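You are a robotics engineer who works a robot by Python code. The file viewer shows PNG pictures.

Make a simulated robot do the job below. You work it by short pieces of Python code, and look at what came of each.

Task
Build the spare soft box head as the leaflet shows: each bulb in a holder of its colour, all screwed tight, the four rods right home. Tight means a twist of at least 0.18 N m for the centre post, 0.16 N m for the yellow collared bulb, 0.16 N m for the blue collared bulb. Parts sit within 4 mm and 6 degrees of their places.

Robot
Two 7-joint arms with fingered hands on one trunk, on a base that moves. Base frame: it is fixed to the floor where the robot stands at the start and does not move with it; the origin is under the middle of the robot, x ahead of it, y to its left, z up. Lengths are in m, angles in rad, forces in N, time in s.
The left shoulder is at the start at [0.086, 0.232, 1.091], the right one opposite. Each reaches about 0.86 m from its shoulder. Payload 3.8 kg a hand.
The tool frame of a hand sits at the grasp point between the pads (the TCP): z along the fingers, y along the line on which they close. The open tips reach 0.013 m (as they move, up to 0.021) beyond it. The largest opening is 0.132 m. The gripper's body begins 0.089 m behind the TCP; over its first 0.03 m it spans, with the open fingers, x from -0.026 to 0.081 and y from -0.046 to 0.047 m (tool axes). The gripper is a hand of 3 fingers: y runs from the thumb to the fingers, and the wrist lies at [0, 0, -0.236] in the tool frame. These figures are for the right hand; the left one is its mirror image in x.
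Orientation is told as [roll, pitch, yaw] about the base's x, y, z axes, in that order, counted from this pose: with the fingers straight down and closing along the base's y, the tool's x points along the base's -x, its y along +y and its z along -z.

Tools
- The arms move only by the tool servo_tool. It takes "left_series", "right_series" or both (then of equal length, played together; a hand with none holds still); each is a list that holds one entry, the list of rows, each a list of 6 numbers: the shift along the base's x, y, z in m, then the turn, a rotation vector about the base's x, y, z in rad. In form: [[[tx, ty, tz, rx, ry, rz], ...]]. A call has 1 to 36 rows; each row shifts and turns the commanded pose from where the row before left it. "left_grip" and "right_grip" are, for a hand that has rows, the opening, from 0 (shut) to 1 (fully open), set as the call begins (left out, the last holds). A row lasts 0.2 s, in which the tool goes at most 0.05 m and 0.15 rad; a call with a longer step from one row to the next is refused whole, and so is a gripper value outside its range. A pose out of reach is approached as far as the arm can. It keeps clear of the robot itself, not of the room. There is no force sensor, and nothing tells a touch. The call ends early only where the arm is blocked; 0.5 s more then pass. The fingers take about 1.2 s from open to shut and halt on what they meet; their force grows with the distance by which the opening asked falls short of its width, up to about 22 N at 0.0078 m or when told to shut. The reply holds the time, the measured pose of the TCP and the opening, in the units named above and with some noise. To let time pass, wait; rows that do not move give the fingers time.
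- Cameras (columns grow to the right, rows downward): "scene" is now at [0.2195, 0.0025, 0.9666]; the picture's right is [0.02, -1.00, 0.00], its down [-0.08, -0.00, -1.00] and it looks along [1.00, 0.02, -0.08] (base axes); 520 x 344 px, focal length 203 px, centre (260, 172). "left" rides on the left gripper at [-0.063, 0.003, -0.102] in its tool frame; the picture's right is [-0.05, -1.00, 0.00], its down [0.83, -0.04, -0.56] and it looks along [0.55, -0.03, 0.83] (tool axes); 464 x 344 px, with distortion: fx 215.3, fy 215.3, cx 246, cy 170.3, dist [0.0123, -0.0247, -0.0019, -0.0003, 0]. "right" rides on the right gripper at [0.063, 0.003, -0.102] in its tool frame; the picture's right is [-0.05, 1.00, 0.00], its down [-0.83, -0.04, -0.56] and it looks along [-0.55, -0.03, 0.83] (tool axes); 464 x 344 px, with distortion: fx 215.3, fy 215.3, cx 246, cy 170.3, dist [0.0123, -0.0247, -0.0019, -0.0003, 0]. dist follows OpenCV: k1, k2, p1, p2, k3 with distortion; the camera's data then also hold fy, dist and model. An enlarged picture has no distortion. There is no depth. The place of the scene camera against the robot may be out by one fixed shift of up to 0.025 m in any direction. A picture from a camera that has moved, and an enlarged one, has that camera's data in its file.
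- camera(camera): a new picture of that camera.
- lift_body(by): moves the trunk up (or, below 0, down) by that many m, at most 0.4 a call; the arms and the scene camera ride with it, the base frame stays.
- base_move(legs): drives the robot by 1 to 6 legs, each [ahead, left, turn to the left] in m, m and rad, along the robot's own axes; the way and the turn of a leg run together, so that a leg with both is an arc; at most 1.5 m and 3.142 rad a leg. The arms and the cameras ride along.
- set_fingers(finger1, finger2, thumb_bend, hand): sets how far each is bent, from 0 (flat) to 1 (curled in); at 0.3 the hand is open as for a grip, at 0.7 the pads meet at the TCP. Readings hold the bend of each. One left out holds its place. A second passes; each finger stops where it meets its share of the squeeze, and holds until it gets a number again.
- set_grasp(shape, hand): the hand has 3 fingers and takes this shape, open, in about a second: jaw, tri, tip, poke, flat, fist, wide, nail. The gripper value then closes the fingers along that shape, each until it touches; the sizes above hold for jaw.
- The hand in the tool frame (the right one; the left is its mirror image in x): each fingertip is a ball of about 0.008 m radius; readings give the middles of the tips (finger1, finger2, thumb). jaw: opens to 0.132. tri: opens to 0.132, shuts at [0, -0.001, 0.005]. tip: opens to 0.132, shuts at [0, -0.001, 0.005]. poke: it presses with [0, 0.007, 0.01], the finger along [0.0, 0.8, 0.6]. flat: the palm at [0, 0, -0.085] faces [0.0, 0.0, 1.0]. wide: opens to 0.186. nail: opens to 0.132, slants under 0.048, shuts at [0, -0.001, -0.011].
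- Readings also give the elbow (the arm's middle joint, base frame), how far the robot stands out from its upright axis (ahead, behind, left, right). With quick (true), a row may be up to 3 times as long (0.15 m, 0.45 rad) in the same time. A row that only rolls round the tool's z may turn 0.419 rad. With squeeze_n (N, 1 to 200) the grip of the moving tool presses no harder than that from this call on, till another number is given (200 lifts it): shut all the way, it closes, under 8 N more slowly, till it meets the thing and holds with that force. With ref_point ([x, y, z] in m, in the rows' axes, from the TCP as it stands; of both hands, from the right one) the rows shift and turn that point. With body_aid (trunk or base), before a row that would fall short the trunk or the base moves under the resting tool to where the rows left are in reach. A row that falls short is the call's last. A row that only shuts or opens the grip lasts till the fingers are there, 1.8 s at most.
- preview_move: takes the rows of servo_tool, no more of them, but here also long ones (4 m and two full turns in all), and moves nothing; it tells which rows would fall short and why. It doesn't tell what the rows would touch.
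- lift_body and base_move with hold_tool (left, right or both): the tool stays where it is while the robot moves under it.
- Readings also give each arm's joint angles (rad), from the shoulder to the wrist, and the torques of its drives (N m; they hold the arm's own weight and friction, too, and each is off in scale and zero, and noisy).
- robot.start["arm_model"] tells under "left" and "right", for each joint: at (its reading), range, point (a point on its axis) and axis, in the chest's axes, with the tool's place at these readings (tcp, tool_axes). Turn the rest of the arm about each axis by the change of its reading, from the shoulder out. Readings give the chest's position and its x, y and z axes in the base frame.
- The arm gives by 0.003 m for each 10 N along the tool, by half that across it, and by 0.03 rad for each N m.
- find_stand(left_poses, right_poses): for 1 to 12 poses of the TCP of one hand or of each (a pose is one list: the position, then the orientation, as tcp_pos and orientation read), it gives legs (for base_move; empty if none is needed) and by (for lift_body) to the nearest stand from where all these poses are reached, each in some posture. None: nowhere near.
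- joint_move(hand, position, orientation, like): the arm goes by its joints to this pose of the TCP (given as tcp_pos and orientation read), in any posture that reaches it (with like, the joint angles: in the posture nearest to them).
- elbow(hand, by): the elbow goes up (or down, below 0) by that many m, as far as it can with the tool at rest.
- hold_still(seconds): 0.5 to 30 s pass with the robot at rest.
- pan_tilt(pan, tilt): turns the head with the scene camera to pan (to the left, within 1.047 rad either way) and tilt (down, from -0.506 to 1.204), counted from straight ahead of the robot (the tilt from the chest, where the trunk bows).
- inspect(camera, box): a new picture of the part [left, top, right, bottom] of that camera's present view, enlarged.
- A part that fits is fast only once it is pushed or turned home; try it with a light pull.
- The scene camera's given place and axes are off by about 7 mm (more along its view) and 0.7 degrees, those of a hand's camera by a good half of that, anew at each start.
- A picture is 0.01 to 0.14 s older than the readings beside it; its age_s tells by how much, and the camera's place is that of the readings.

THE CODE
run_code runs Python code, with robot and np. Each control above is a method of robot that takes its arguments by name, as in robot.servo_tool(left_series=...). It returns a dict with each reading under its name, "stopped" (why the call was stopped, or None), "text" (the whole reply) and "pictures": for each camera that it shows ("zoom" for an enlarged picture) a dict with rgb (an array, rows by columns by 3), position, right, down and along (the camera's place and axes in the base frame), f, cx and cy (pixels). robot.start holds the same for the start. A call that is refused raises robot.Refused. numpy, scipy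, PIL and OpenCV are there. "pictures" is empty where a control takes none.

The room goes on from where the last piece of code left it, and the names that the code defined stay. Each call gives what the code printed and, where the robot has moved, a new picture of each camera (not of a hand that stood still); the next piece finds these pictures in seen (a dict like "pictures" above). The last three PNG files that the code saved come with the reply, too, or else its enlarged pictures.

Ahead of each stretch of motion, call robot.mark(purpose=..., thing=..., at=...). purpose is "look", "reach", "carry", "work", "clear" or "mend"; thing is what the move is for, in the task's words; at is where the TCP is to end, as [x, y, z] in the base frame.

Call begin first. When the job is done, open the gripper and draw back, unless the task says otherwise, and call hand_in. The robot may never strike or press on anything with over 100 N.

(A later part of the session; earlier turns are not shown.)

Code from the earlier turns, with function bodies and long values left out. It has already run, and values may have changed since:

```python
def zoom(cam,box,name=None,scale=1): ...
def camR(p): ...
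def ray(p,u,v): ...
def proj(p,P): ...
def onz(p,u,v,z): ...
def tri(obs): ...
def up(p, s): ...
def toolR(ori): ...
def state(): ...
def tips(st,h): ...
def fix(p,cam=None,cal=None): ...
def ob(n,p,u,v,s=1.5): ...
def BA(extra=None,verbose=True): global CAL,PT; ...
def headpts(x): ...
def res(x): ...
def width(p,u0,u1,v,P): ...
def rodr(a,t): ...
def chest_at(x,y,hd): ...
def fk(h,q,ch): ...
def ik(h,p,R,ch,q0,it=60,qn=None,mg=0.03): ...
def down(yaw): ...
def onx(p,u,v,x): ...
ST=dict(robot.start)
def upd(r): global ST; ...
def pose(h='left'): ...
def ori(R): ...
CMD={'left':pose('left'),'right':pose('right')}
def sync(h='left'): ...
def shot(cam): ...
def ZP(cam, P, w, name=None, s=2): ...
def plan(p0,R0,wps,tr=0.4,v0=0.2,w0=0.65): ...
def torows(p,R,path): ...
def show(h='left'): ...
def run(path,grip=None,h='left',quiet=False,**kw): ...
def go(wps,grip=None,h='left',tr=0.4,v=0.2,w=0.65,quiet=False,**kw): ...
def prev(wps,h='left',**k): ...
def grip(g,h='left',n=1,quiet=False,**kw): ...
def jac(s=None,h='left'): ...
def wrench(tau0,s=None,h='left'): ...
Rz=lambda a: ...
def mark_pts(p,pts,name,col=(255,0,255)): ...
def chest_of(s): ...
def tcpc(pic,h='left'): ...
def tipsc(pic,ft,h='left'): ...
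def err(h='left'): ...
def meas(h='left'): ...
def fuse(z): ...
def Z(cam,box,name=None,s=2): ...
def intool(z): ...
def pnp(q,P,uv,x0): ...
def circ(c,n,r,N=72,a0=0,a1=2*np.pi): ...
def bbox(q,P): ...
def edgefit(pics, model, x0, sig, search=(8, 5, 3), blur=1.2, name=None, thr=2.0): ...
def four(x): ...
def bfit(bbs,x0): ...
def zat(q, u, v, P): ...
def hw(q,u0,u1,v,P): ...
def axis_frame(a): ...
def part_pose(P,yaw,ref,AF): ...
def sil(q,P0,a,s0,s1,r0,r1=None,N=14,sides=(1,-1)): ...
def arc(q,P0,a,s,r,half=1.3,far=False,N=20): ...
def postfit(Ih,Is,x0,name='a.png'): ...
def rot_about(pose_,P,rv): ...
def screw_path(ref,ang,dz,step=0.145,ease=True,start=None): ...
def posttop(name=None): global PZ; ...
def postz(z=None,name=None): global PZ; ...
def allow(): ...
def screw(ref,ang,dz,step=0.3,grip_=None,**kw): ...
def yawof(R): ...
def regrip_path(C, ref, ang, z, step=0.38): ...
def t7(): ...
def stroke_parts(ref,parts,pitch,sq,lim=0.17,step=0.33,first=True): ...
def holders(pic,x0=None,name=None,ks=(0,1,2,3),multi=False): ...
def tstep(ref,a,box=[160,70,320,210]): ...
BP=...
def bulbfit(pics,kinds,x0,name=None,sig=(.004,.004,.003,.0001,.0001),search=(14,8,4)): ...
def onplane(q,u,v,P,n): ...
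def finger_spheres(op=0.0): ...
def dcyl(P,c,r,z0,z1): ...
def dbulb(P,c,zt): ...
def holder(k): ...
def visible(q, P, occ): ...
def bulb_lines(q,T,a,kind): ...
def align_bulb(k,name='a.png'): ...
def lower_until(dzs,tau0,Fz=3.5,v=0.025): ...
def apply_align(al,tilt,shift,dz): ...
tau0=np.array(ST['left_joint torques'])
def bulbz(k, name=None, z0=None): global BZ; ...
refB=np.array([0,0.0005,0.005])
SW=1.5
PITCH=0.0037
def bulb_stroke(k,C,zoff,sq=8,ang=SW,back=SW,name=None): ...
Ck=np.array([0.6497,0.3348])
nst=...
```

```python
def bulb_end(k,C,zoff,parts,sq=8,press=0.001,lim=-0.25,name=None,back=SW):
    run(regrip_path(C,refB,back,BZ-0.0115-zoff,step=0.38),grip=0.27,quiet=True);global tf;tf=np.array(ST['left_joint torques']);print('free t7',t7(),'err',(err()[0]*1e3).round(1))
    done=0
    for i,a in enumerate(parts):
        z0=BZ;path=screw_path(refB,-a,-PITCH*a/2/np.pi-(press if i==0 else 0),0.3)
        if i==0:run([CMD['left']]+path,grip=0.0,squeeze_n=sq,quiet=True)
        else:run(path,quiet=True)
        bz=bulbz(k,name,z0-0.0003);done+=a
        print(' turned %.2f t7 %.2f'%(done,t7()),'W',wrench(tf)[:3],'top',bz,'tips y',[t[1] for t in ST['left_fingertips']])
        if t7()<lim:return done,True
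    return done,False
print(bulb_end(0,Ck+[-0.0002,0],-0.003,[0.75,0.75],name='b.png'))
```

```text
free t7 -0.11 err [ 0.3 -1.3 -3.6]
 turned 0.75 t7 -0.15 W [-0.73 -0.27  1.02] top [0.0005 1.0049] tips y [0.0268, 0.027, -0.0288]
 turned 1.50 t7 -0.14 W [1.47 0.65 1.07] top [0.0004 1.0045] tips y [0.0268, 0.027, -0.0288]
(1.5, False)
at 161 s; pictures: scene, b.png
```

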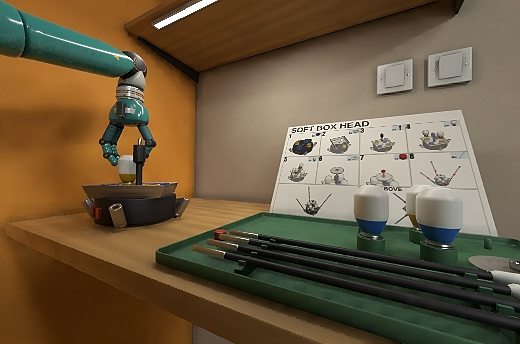

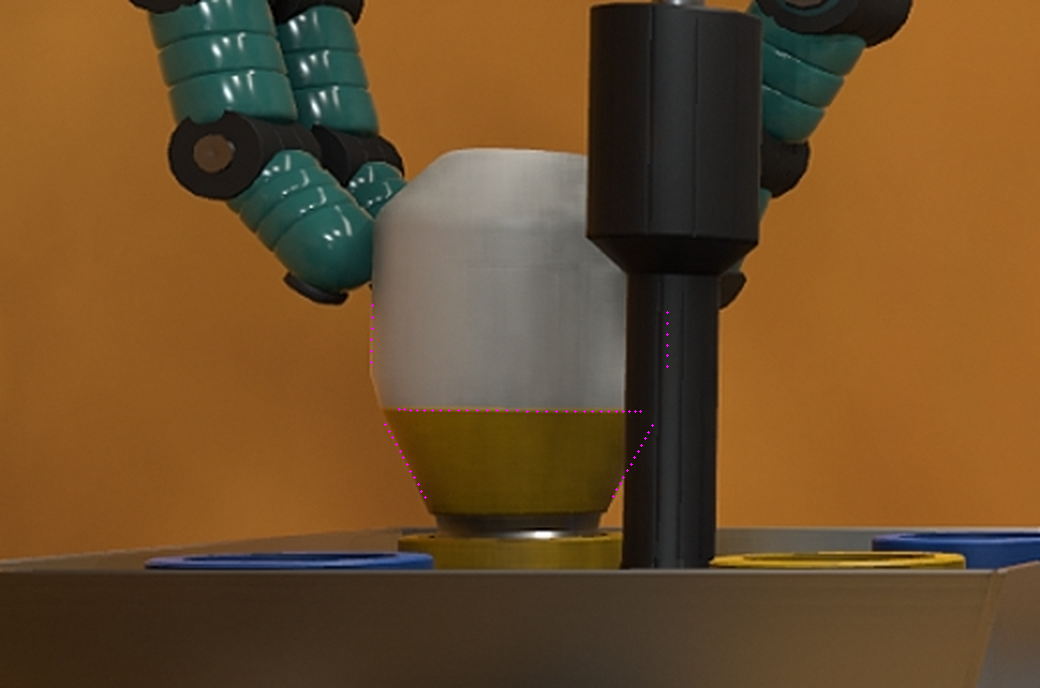

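```python
print(bulb_end(0,Ck+[-0.0002,0],-0.003,[0.75,0.75],press=0.0015,name='b.png'))
K4=Z('left',[120,40,360,240],'a.png')
```

```text
free t7 -0.02 err [-0.3 -0.3 -3.8]
 turned 0.75 t7 -0.13 W [-0.29 -0.83 -3.77] top [0.0004 1.004 ] tips y [0.0257, 0.0272, -0.0283]
 turned 1.50 t7 -0.14 W [ 0.27  1.99 -1.3 ] top [0.0003 1.0035] tips y [0.0257, 0.0263, -0.0283]
(1.5, False)
at 167 s; pictures: scene, b.png, a.png
```

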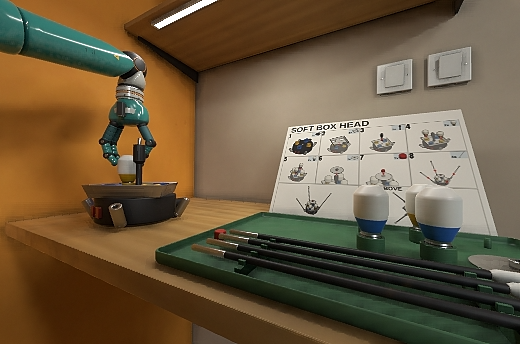

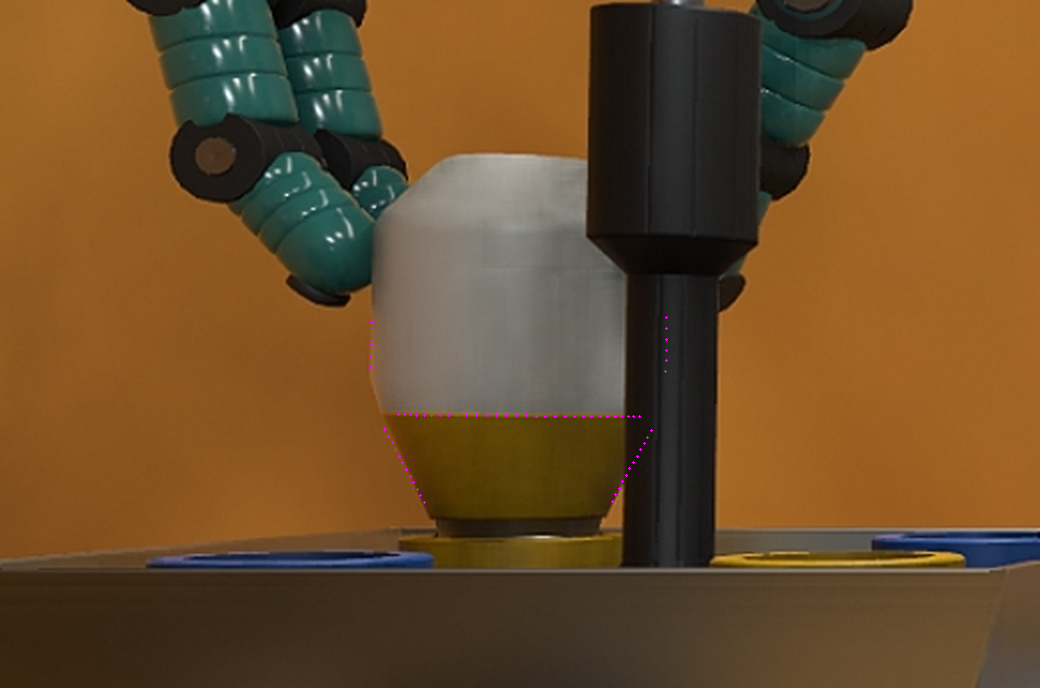

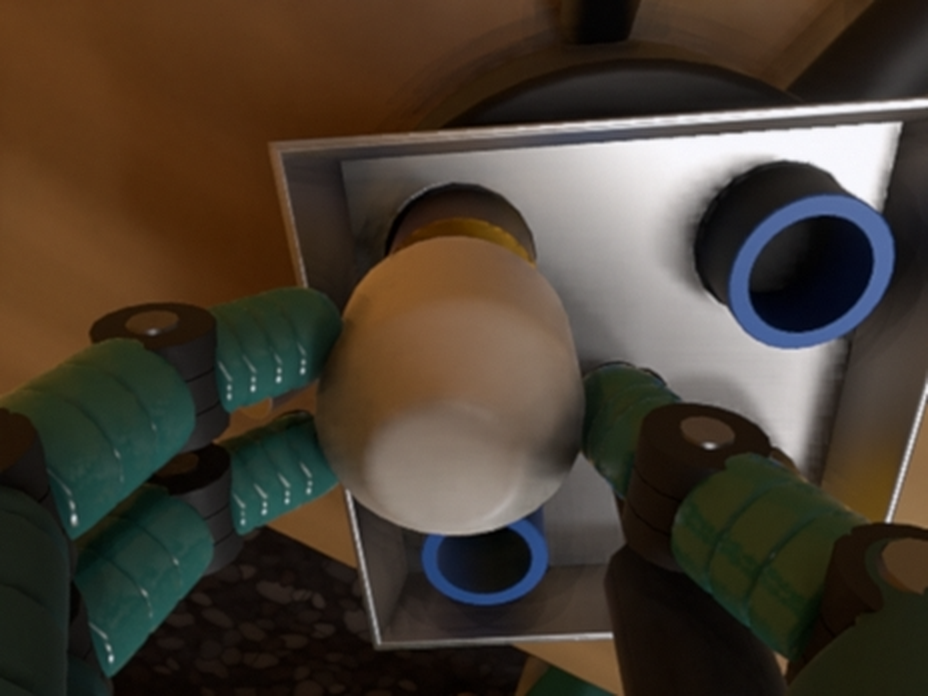

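```python
print(bulb_end(0,Ck+[-0.0002,0],-0.003,[0.5,0.5,0.5],press=0.0015,name='b.png',lim=-0.23))
K4=Z('left',[120,40,360,240],'a.png')
```

```text
free t7 -0.08 err [ 0.1 -1.2 -3.8]
 turned 0.50 t7 -0.10 W [-0.83 -0.69 -2.04] top [0.0004 1.0034] tips y [0.0262, 0.0267, -0.0284]
 turned 1.00 t7 -0.05 W [ 1.29 -1.6   0.64] top [0.0004 1.003 ] tips y [0.0262, 0.0267, -0.0284]
 turned 1.50 t7 -0.13 W [ 0.94 -1.25 -0.09] top [0.0003 1.0027] tips y [0.0262, 0.0267, -0.0284]
(1.5, False)
at 173 s; pictures: scene, b.png, a.png
```

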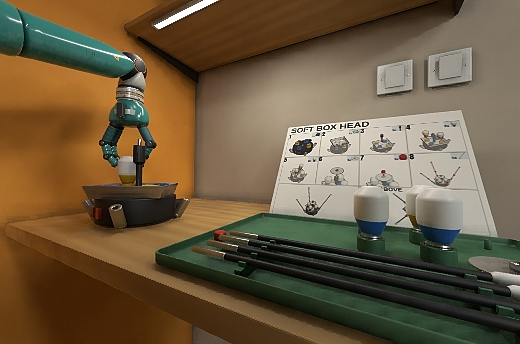

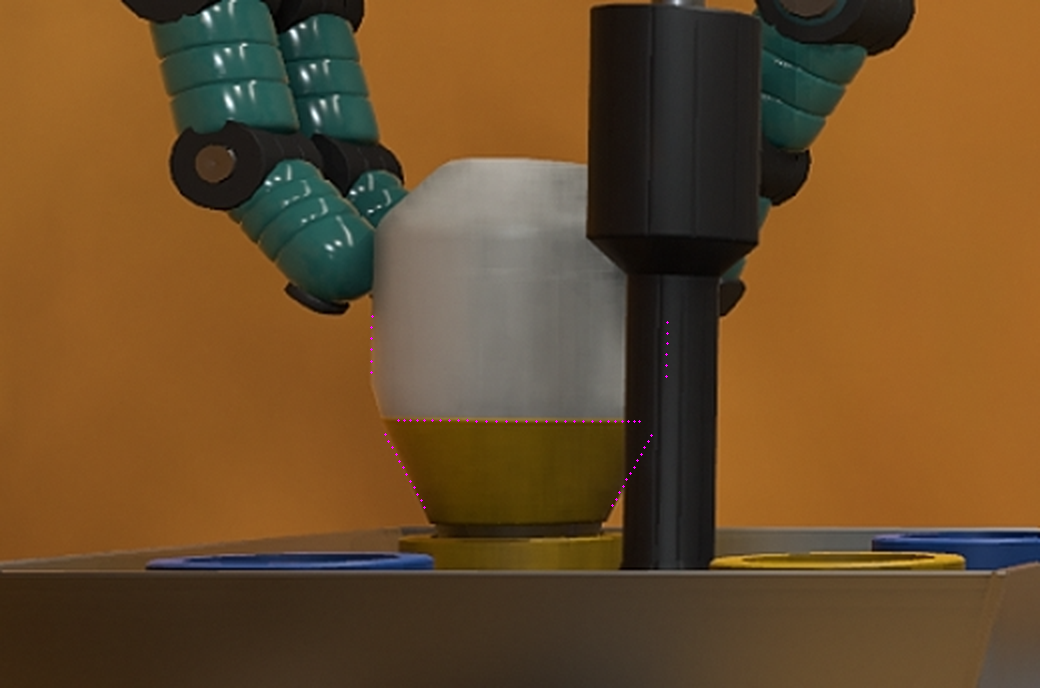

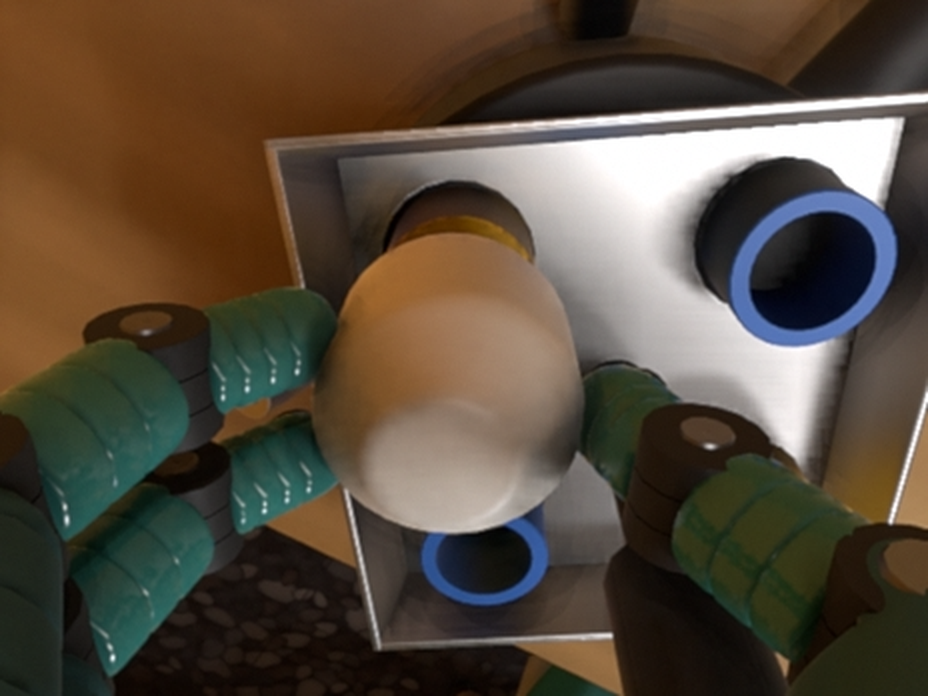

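```python
print(bulb_end(0,Ck+[-0.0002,0],-0.003,[0.5,0.5,0.5],press=0.0015,name='b.png',lim=-0.23))
K4=Z('left',[120,40,360,240],'a.png')
```

```text
free t7 -0.12 err [ 0.3 -1.6 -3.4]
 turned 0.50 t7 -0.14 W [-1.29 -1.65 -0.68] top [0.0005 1.0024] tips y [0.0264, 0.0267, -0.028]
 turned 1.00 t7 -0.32 W [ 0.65 -2.11 -0.9 ] top [0.0002 1.0023] tips y [0.0264, 0.0267, -0.028]
(1.0, True)
at 178 s; pictures: scene, left, b.png, a.png
```

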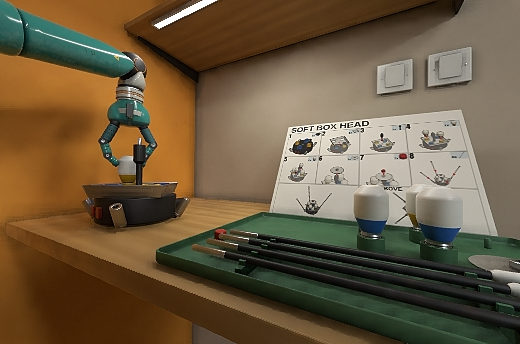

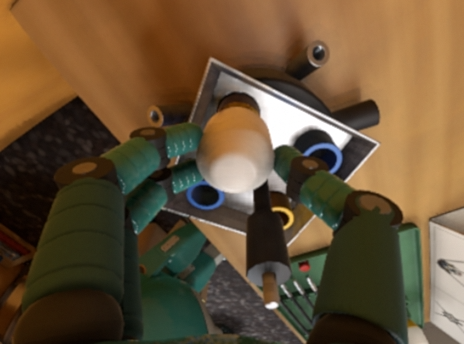

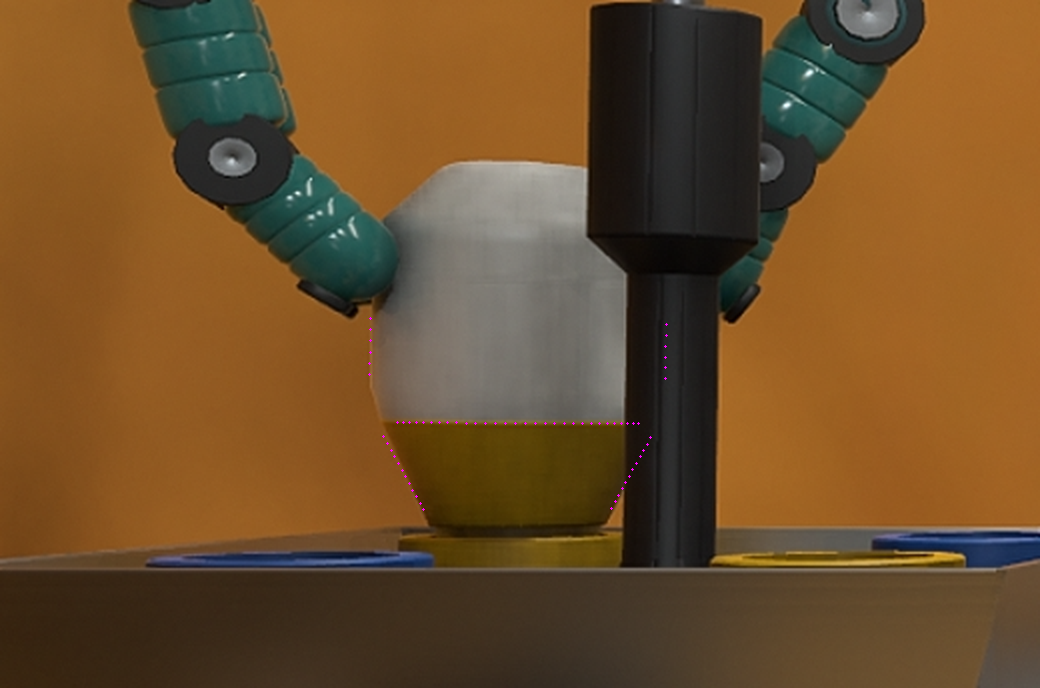

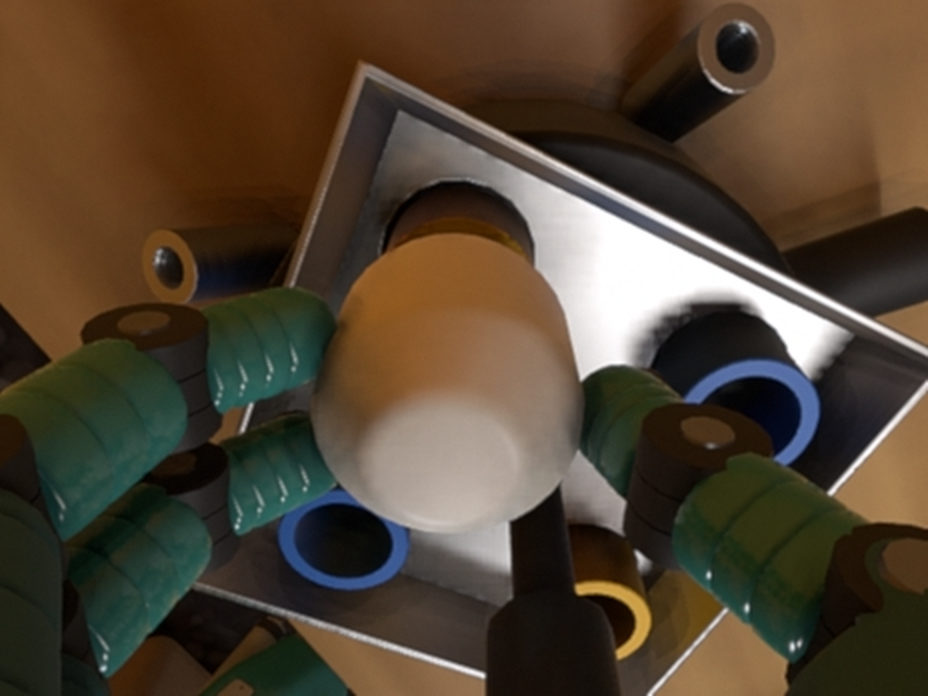

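```python
def firm(k,steps=3,a=0.06,lim=-0.36):
    for i in range(steps):
        path=screw_path(refB,-a,-0.001 if i==0 else 0,0.145)
        if i==0:run([CMD['left']]+path,grip=0.0,squeeze_n=16,quiet=True)
        else:run(path,quiet=True)
        print(' firm t7 %.2f'%t7(),'W',wrench(tf),'tips y',[t[1] for t in ST['left_fingertips']])
        if t7()<lim:break
firm(0)
print(bulbz(0,'b.png',BZ))
K4=Z('left',[120,20,400,240]);print(holders(K4,name='a.png',ks=(1,3)))
```

```text
firm t7 -0.42 W [-0.21 -0.37 -3.9   0.33  0.35 -0.3 ] tips y [0.0263, 0.0266, -0.028]
[0.0002 1.0023]
(array([0.6356, 0.2803, 0.9365, 0.5438]), np.float64(0.26078596288193984))
at 179 s; pictures: scene, left, b.png, a.png
```

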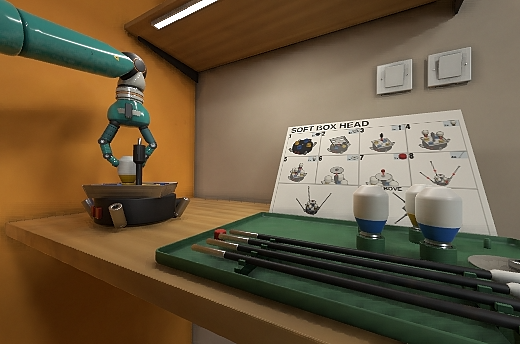

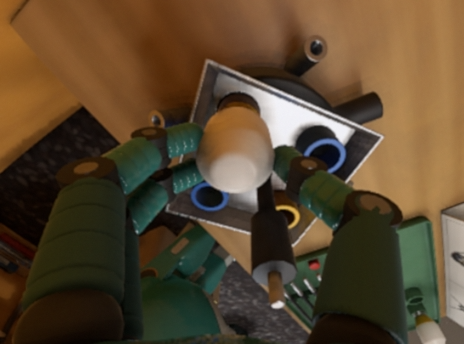

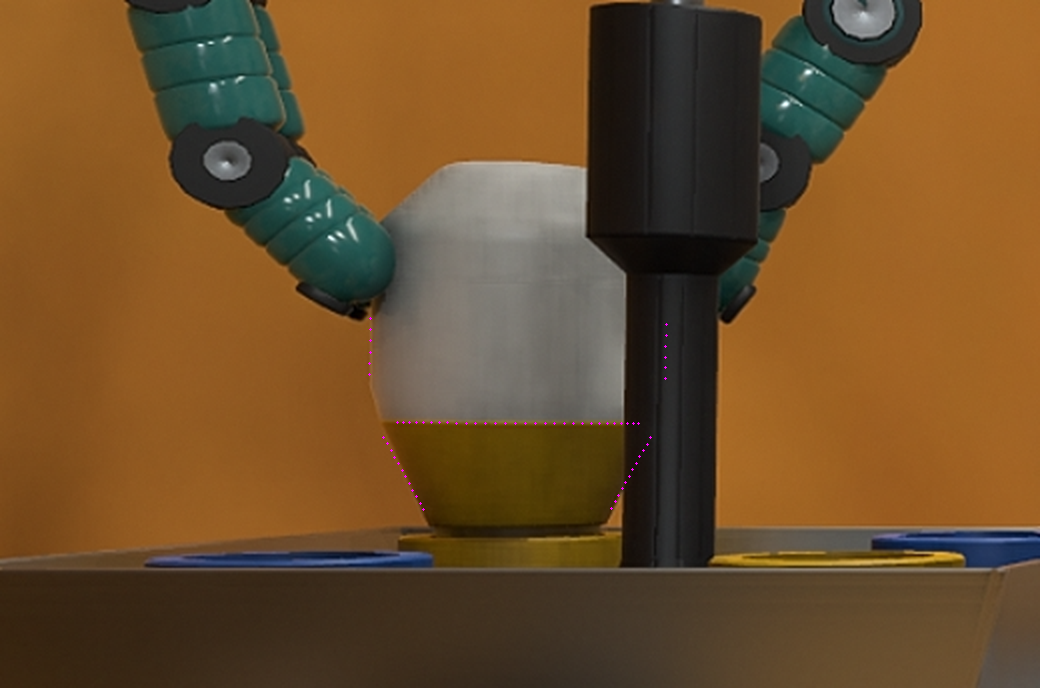

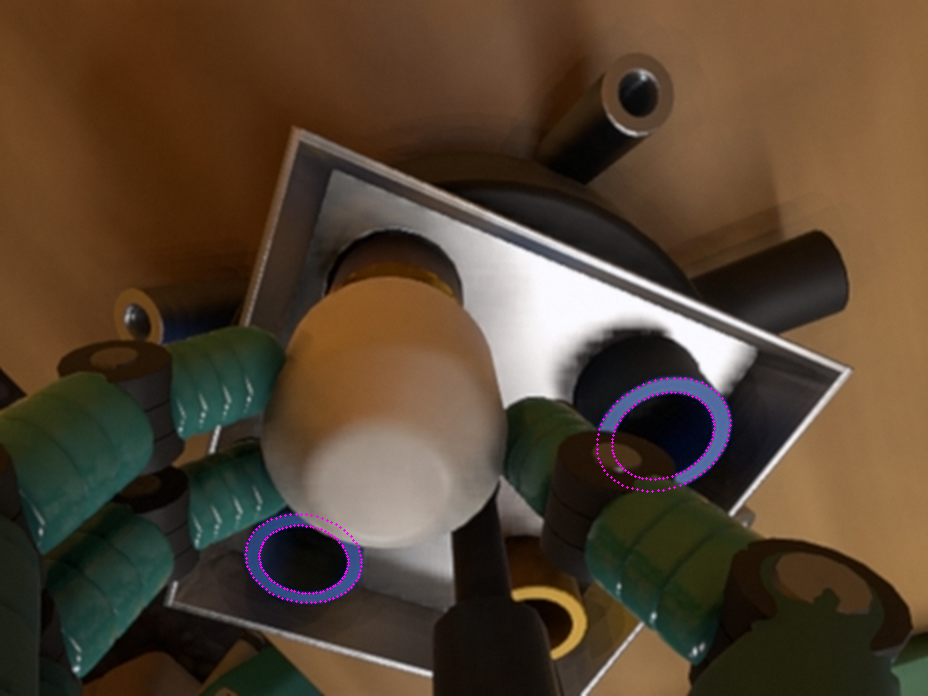

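```python
HC=np.array([0.6366,0.2810]);yH=0.543
def leave_to(Bxy,yaw,thing,via):
    p,R=CMD['left']
    robot.mark(purpose='clear',thing=thing,at=[float(p[0]),float(p[1]),1.07])
    run([(p,R)],grip=0.3,quiet=True)
    return p,R
def find_bulb(xy,name=None):
    pm,Rm=meas();z=ZP('left',np.r_[xy,0.93],230)
    xb,m=bulbfit([z],['top0'],np.r_[xy,0.946,0,0],name,sig=(.004,.004,.0002,.0001,.0001));print('bulb',xb[:3],m,'in tool',((xb[:3]-pm)@Rm).round(4));return xb[:3]
_bl=bulb_lines
def bulb_lines(q,T,a,kind):
    if kind=='top0':
        return sil(q,T,a,0.015,0.037,0.0225,N=12)+[arc(q,T,a,0.0122,0.0223,1.1,far=True),arc(q,T,a,0.040,0.0224,1.1)]
    return _bl(q,T,a,kind)
BP['yR']=np.array([0.6838,-0.2868])
p,R=leave_to(BP['yR'],0,'yellow collared bulb',None)
robot.mark(purpose='reach',thing='yellow collared bulb',at=[0.684,-0.287,0.934])
go([(np.r_[p[:2],1.085],R),((0.675,0.15,1.07),down(np.radians(70))),(np.r_[BP['yR']+[0,0.025],1.005],down(np.radians(128))),(np.r_[BP['yR'],0.975],None,0.1)],v=0.24)
B=find_bulb(BP['yR'],'a.png')
```

```text
t=183.9 tcp [ 0.6839 -0.287   0.9706] ori [0.001 0.001 2.237] err mm [ 0.1 -0.2 -4.4] rot [-0.001  0.     0.003] w 0.0558 stopped None
   q [2.107, 0.922, -1.255, 1.29, -1.412, 1.742, 1.969] tau [20.68, 6.01, 8.34, -0.62, -0.05, -0.17, -0.07] elbow [0.5784, -0.0125, 1.1497]
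bulb [ 0.6851 -0.2857  0.9459] 0.2550008416214809 in tool [-0.0004 -0.0019  0.0246]
at 184 s; pictures: scene, left, a.png
```

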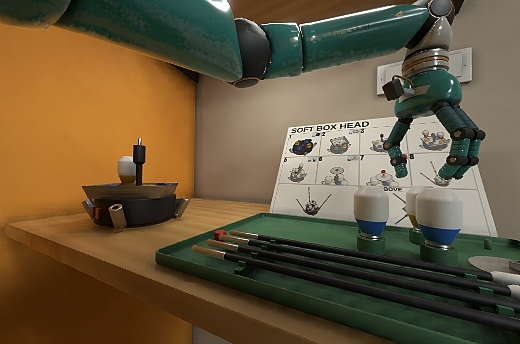

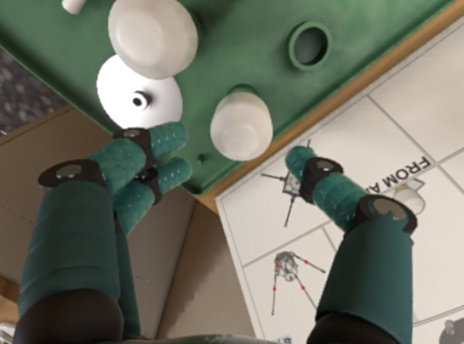

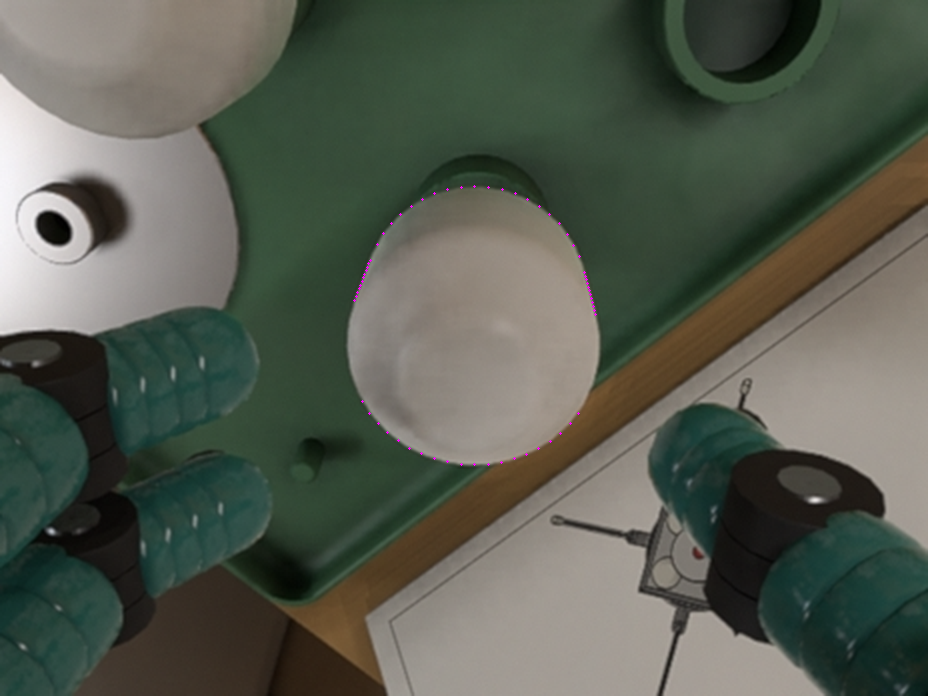

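```python
def pick_bulb(B):
    p,R=CMD['left'];e,_=err()
    tg=np.r_[B[:2],0.9343]-R@np.array([0,0.001,0])-e*[0.8,0.8,1]
    go([(tg,R)],v=0.09,quiet=True)
    z=Z('left',[130,70,350,235]);xb,m=bulbfit([z],['top0'],np.r_[B[:2],0.946,0,0],None,sig=(.004,.004,.0002,.0001,.0001));pm,Rm=meas();t=(xb[:3]-pm)@Rm;print('bulb in tool',t.round(4))
    d=np.array([t[0],t[1]-0.001,0]);p=tg+(R@d*0.8 if np.linalg.norm(d)>0.001 else 0)
    run([(p,R),(p,R)],grip=0.0,squeeze_n=8,quiet=True);print(ST['left_fingertips'],ST['left_gripper_width'])
    return p,R
p,R=pick_bulb(B)
Hk,th=holder(2);y0=th+np.radians(90+142-360);print(Hk,np.degrees(y0))
rb=np.array([0,0.0005,0.08]);eH=np.array([0.0004,-0.0009,-0.003])
pg,Rg=part_pose(Hk+[0,0,0.005]-eH,y0,rb,np.eye(3))
robot.mark(purpose='carry',thing='yellow collared bulb',at=[float(Hk[0]),float(Hk[1]),1.001])
go([(p+[0,0,0.03],R,0.08),(p+[0,0.003,0.06],R,0.15),((0.68,-0.12,1.04),R),(np.r_[pg[:2]+[0,-0.04],1.045],Rg),(np.r_[pg[:2],1.04],Rg,0.12),(pg,Rg,0.08)],grip=0.0,squeeze_n=12,v=0.22)
al=align_bulb(2)
```

```text
bulb in tool [-0.0007  0.0024 -0.0121]
[[-0.0122, 0.0281, 0.0057], [0.0117, 0.028, 0.0045], [-0.0007, -0.0289, 0.0041]] 0.0397
[0.6234 0.2276 0.937 ] 128.11160827560371
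t=190.5 tcp [0.6225 0.2297 1.0222] ori [ 0.002 -0.002  2.243] err mm [-0.9  0.9 -2.8] rot [0.    0.003 0.007] w 0.0383 stopped None
   q [1.995, 2.251, -1.326, 1.693, -1.258, 1.819, 1.061] tau [1.56, 1.0, 8.89, -2.44, -0.07, 0.1, -0.03] elbow [0.3503, 0.3126, 1.1772]
hand: bulb [ 0.6225  0.2285  1.0345  0.0064 -0.0114] base [0.622  0.2295 0.9495] 0.2980234109294754
hand: holder [0.6231 0.2275] model [0.6234 0.2276 0.937 ] 0.4347570231257179
hand offset mm [ 1.1 -2. ]
scene: shift [ 0.0011 -0.0008  0.0049] base lateral to model holder mm 1.6 lat [ 0.7501 -0.6614  0.    ] tilt 0.017
at 190 s; pictures: scene, left, a.png
```

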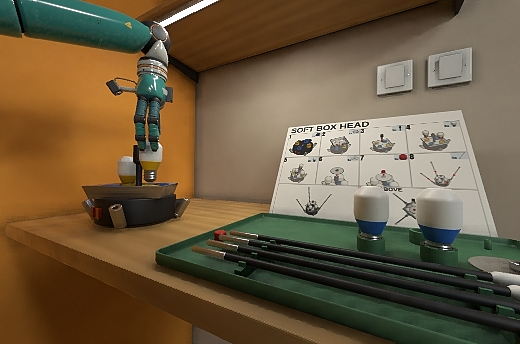

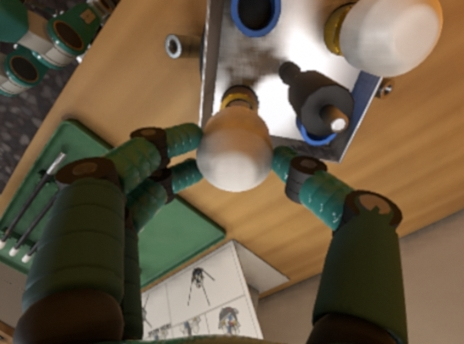

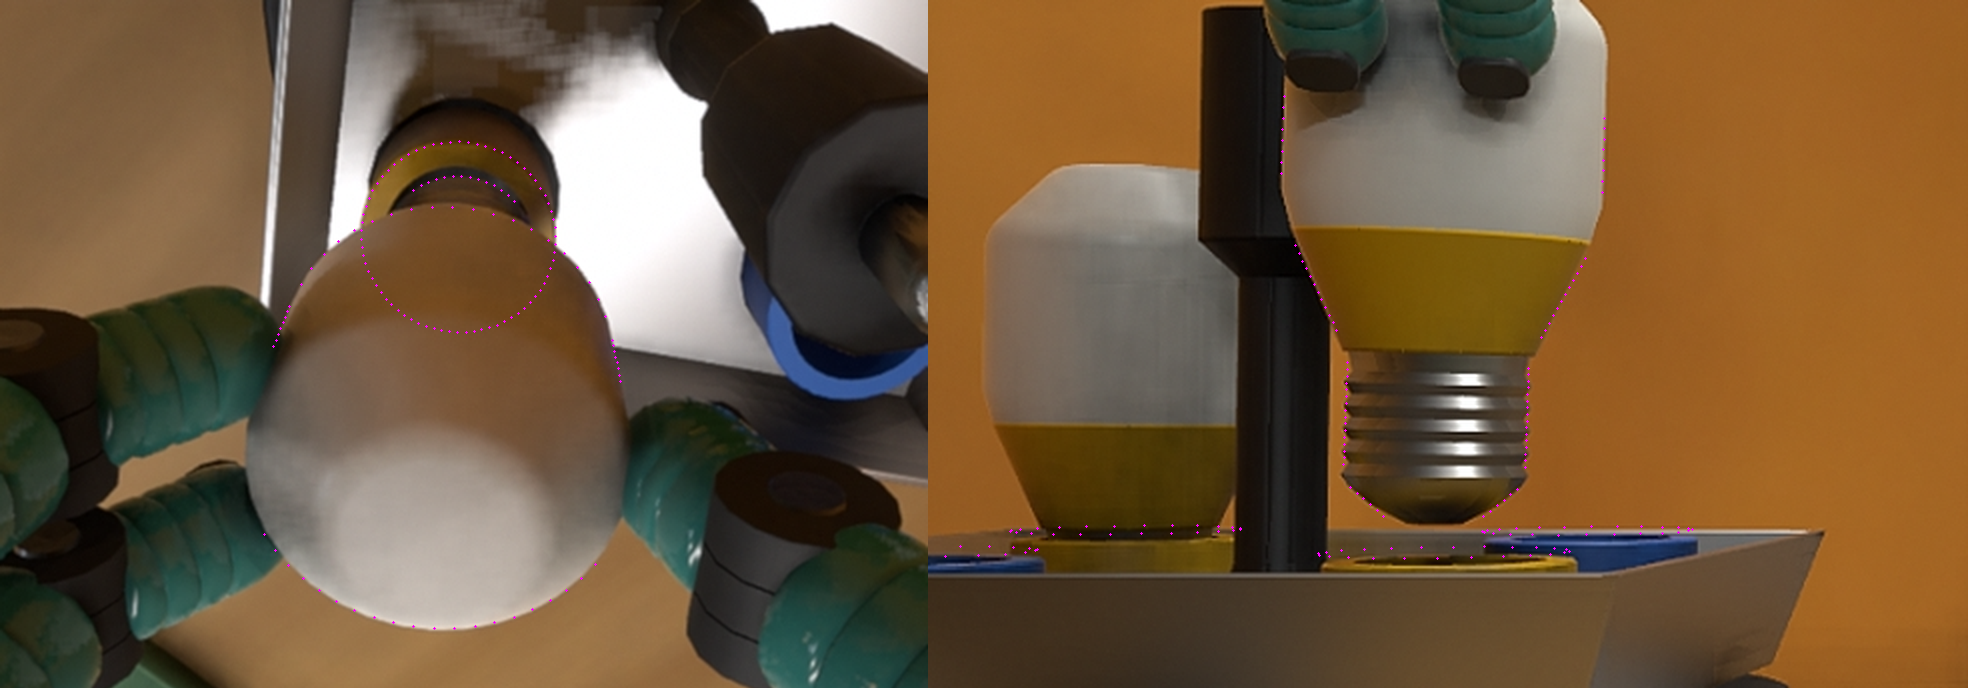

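```python
tau0=np.array(ST['left_joint torques'])
apply_align(al,[0.008,-0.012],[0.0011,-0.0019],0.018);w=wrench(tau0);print(w,meas()[0],bulbz(2))
if w[2]>-3:
    lower_until([BZ-1.0129+0.0015,0.0015],tau0);print(bulbz(2,'b.png'))
    if abs(BZ-1.0129)<0.0012:
        robot.mark(purpose='work',thing='yellow collared bulb',at=[float(Hk[0]),float(Hk[1]),0.991])
        screw(refB,-1.5,-0.0006,0.3);print(wrench(tau0),bulbz(2,'b.png'))
K4=Z('left',[120,20,400,240],'a.png')
```

```text
[-1.11  0.4  -1.87 -0.2  -0.45 -0.08] [0.6241 0.2276 1.0029] [0.001  1.0142]
dz 0.0028253193054130197 z [0.6246 0.227  1.0016] W [-0.08 -2.12 -4.05 -0.11 -0.29 -0.09]
[0.0007 1.0131]
t=193.8 tcp [0.6244 0.2266 1.0002] ori [0.004 0.012 0.736] err mm [ 0.5 -0.5 -3.4] rot [ 0.004  0.    -0.   ] w 0.0389 stopped None
   q [2.066, 2.258, -1.424, 1.721, -1.274, 1.787, -0.435] tau [1.24, 1.0, 8.6, -1.0, 0.29, 0.5, -0.13] elbow [0.3475, 0.3112, 1.1659]
[-3.01 -1.94 -1.22  0.28 -0.2  -0.1 ] [0.0008 1.0122]
at 194 s; pictures: scene, left, b.png, a.png
```

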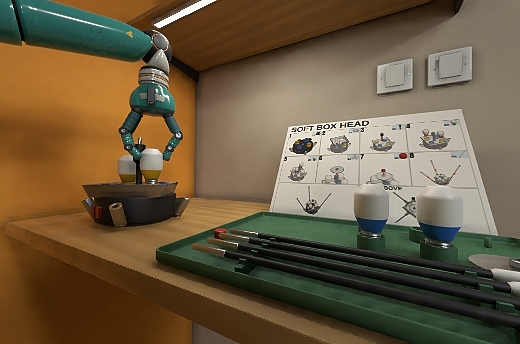

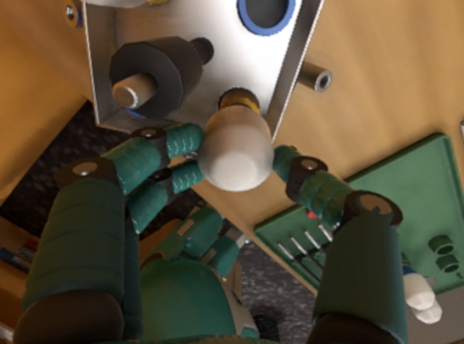

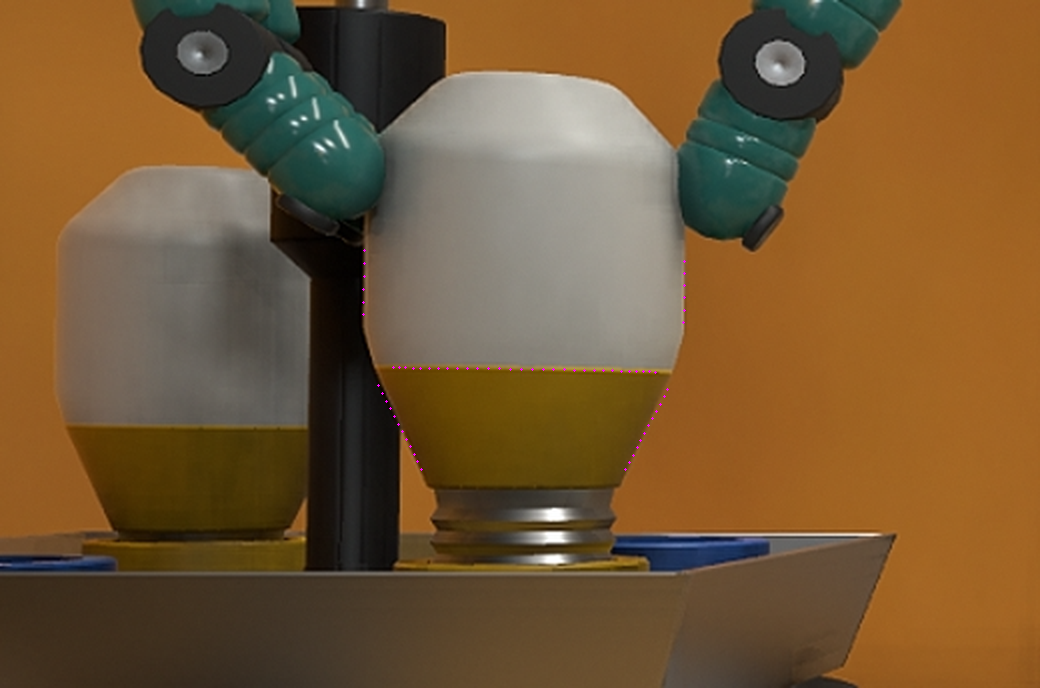

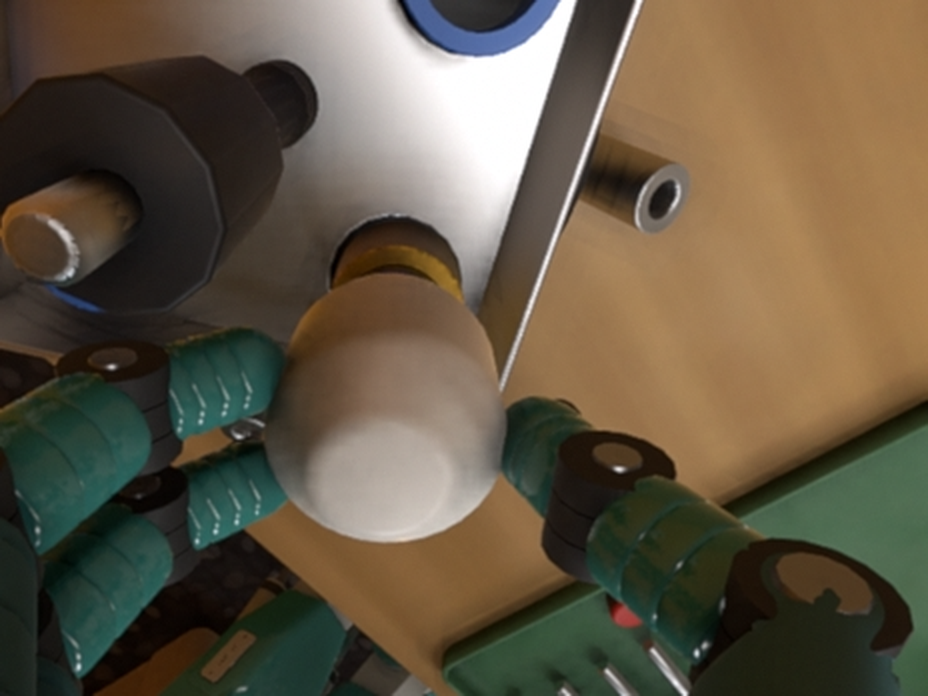

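```python
def run_down(k,C,zoff,n=11,stop=1.0042,name='b.png'):
    cnt=0
    for i in range(n):
        if BZ<stop:break
        z0=BZ;t=bulb_stroke(k,C,zoff,name=name);cnt+=1
        if t<-0.24 or z0-BZ<0.0003:print('check!');break
    return cnt
Ck=np.array([0.6241,0.2271])
nst=1+run_down(2,Ck,-0.003,n=2)
```

```text
free err [ 1.1 -0.2 -3.5] bulb in tool [-0.4  1.4] t7 free -0.06 end -0.13 W [1.09 1.56 1.34] top [0.0008 1.0114] sank 0.8 w 0.0384 True
free err [ 1.1  1.5 -1.8] bulb in tool [-0.5  1.9] t7 free -0.03 end -0.14 W [0.06 1.32 0.55] top [0.0009 1.0105] sank 0.9 w 0.0376 True
at 203 s; pictures: scene, b.png
```

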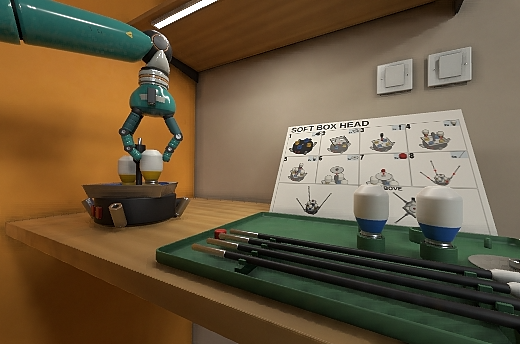

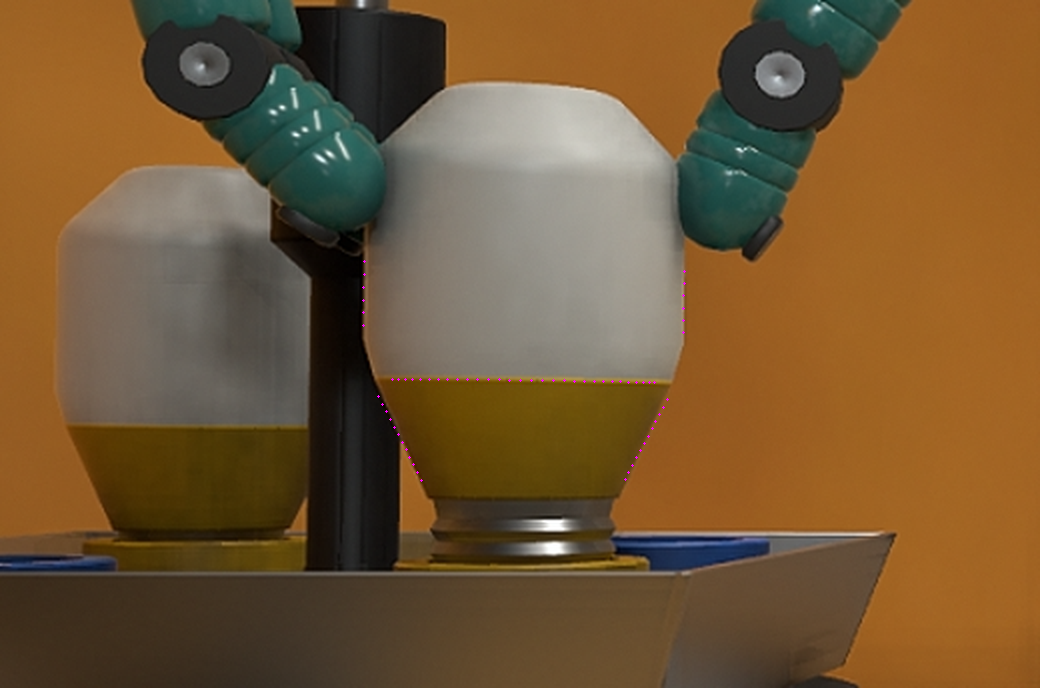

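```python
Ck=Ck+(down(np.radians(128))@np.array([-0.0002,0.0008,0]))[:2]
nst+=run_down(2,Ck,-0.003,n=12-nst,stop=1.0033);print(nst,BZ)
```

```text
free err [-0.9  0.  -2.7] bulb in tool [ 0.3 -0.2] t7 free -0.11 end -0.10 W [-0.09 -2.85 -4.34] top [0.0009 1.0097] sank 0.8 w 0.0368 True
free err [ 1.3  0.8 -3.5] bulb in tool [0.2 0.4] t7 free -0.05 end -0.14 W [-1.18 -2.46 -0.7 ] top [0.0008 1.0087] sank 1.0 w 0.0379 True
free err [ 1.   0.2 -3.8] bulb in tool [0.  0.6] t7 free -0.06 end -0.12 W [0.52 1.83 1.16] top [0.0008 1.0079] sank 0.8 w 0.0384 True
free err [ 0.5  1.1 -3.6] bulb in tool [0.8 0.6] t7 free -0.07 end -0.15 W [-3.48 -0.27  2.4 ] top [0.0007 1.0071] sank 0.8 w 0.0373 True
free err [ 1.4  1.4 -2.7] bulb in tool [0.5 1.1] t7 free -0.04 end -0.15 W [-2.29 -0.49 -1.26] top [0.0007 1.0062] sank 0.9 w 0.0383 True
free err [ 0.2  1.9 -2.9] bulb in tool [0.8 0.6] t7 free -0.11 end -0.13 W [-4.16 -0.3  -1.5 ] top [0.0008 1.0054] sank 0.8 w 0.0379 True
free err [ 0.3  1.1 -4.8] bulb in tool [0.9 1.1] t7 free -0.12 end -0.11 W [-0.54  1.04 -1.35] top [0.0006 1.0045] sank 0.9 w 0.0386 True
free err [-1.1  1.5 -2.7] bulb in tool [1.4 0.3] t7 free -0.12 end -0.16 W [-3.88 -0.82 -0.47] top [0.0007 1.0035] sank 1.0 w 0.0369 True
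free err [-0.4  1.6 -2.8] bulb in tool [1.6 1. ] t7 free -0.04 end -0.16 W [-1.36 -0.91  0.07] top [0.0006 1.0029] sank 0.6 w 0.0384 True
12 1.0028992913946093
at 247 s; pictures: scene, left, b.png
```

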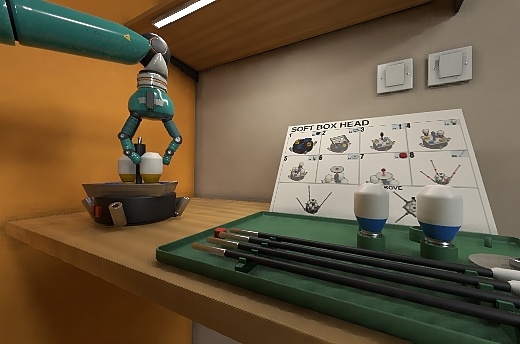

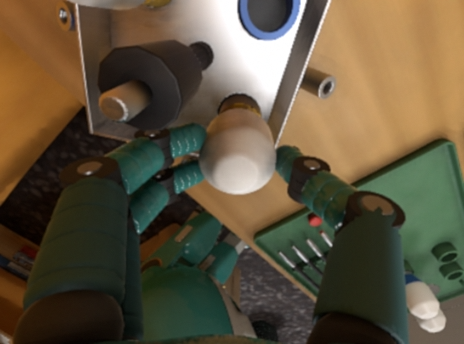

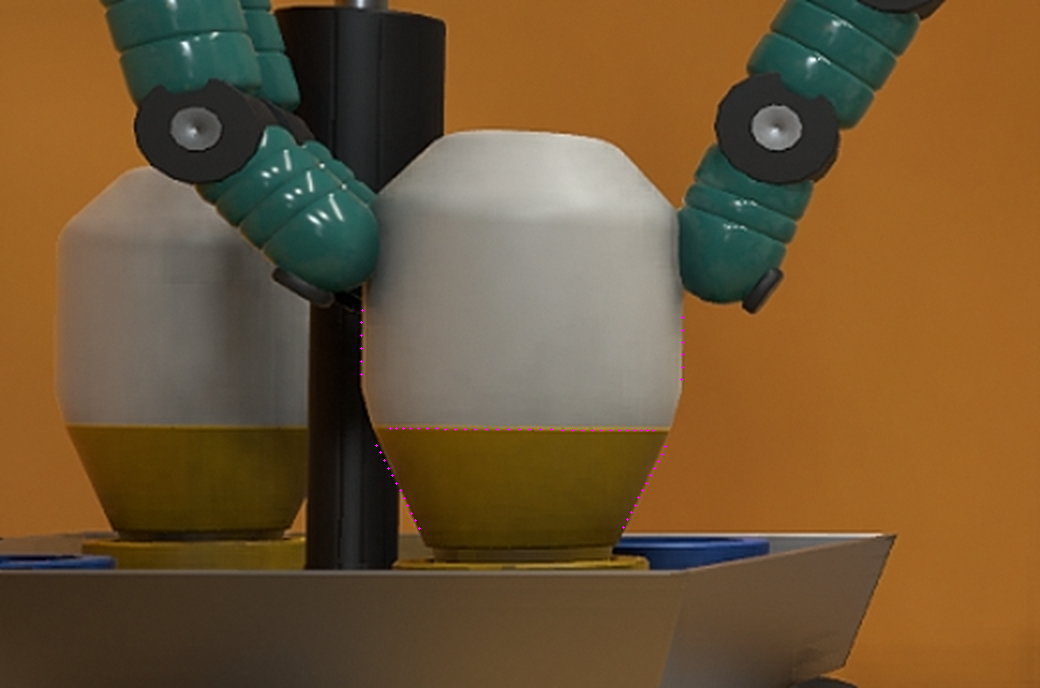

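```python
Ck=Ck+(down(np.radians(128))@np.array([0.0012,0.0002,0]))[:2]
d,tight=bulb_end(2,Ck,-0.003,[0.7,0.3,0.25,0.25],press=0.0015,name='b.png',lim=-0.23)
if tight:firm(2)
print(d,tight,bulbz(2,'b.png',BZ))
K4=Z('left',[60,0,400,240]);print(holders(K4,name='a.png',ks=(1,3)))
```

```text
free t7 -0.03 err [-0.3  2.4 -4.3]
 turned 0.70 t7 -0.24 W [ 1.52 -1.58 -4.06] top [0.0008 1.0025] tips y [0.0267, 0.026, -0.0281]
 firm t7 -0.31 W [ 2.18 -1.65 -7.27  0.39  0.63 -0.28] tips y [0.0267, 0.026, -0.0281]
 firm t7 -0.30 W [ 1.56 -1.59 -7.04  0.34  0.49 -0.27] tips y [0.0267, 0.026, -0.0281]
 firm t7 -0.34 W [ 1.3  -1.71 -7.11  0.36  0.39 -0.31] tips y [0.0267, 0.026, -0.0281]
0.7 True [0.0006 1.0023]
(array([0.6365, 0.2813, 0.9358, 0.5437]), np.float64(0.254884292131725))
at 253 s; pictures: scene, left, b.png, a.png
```

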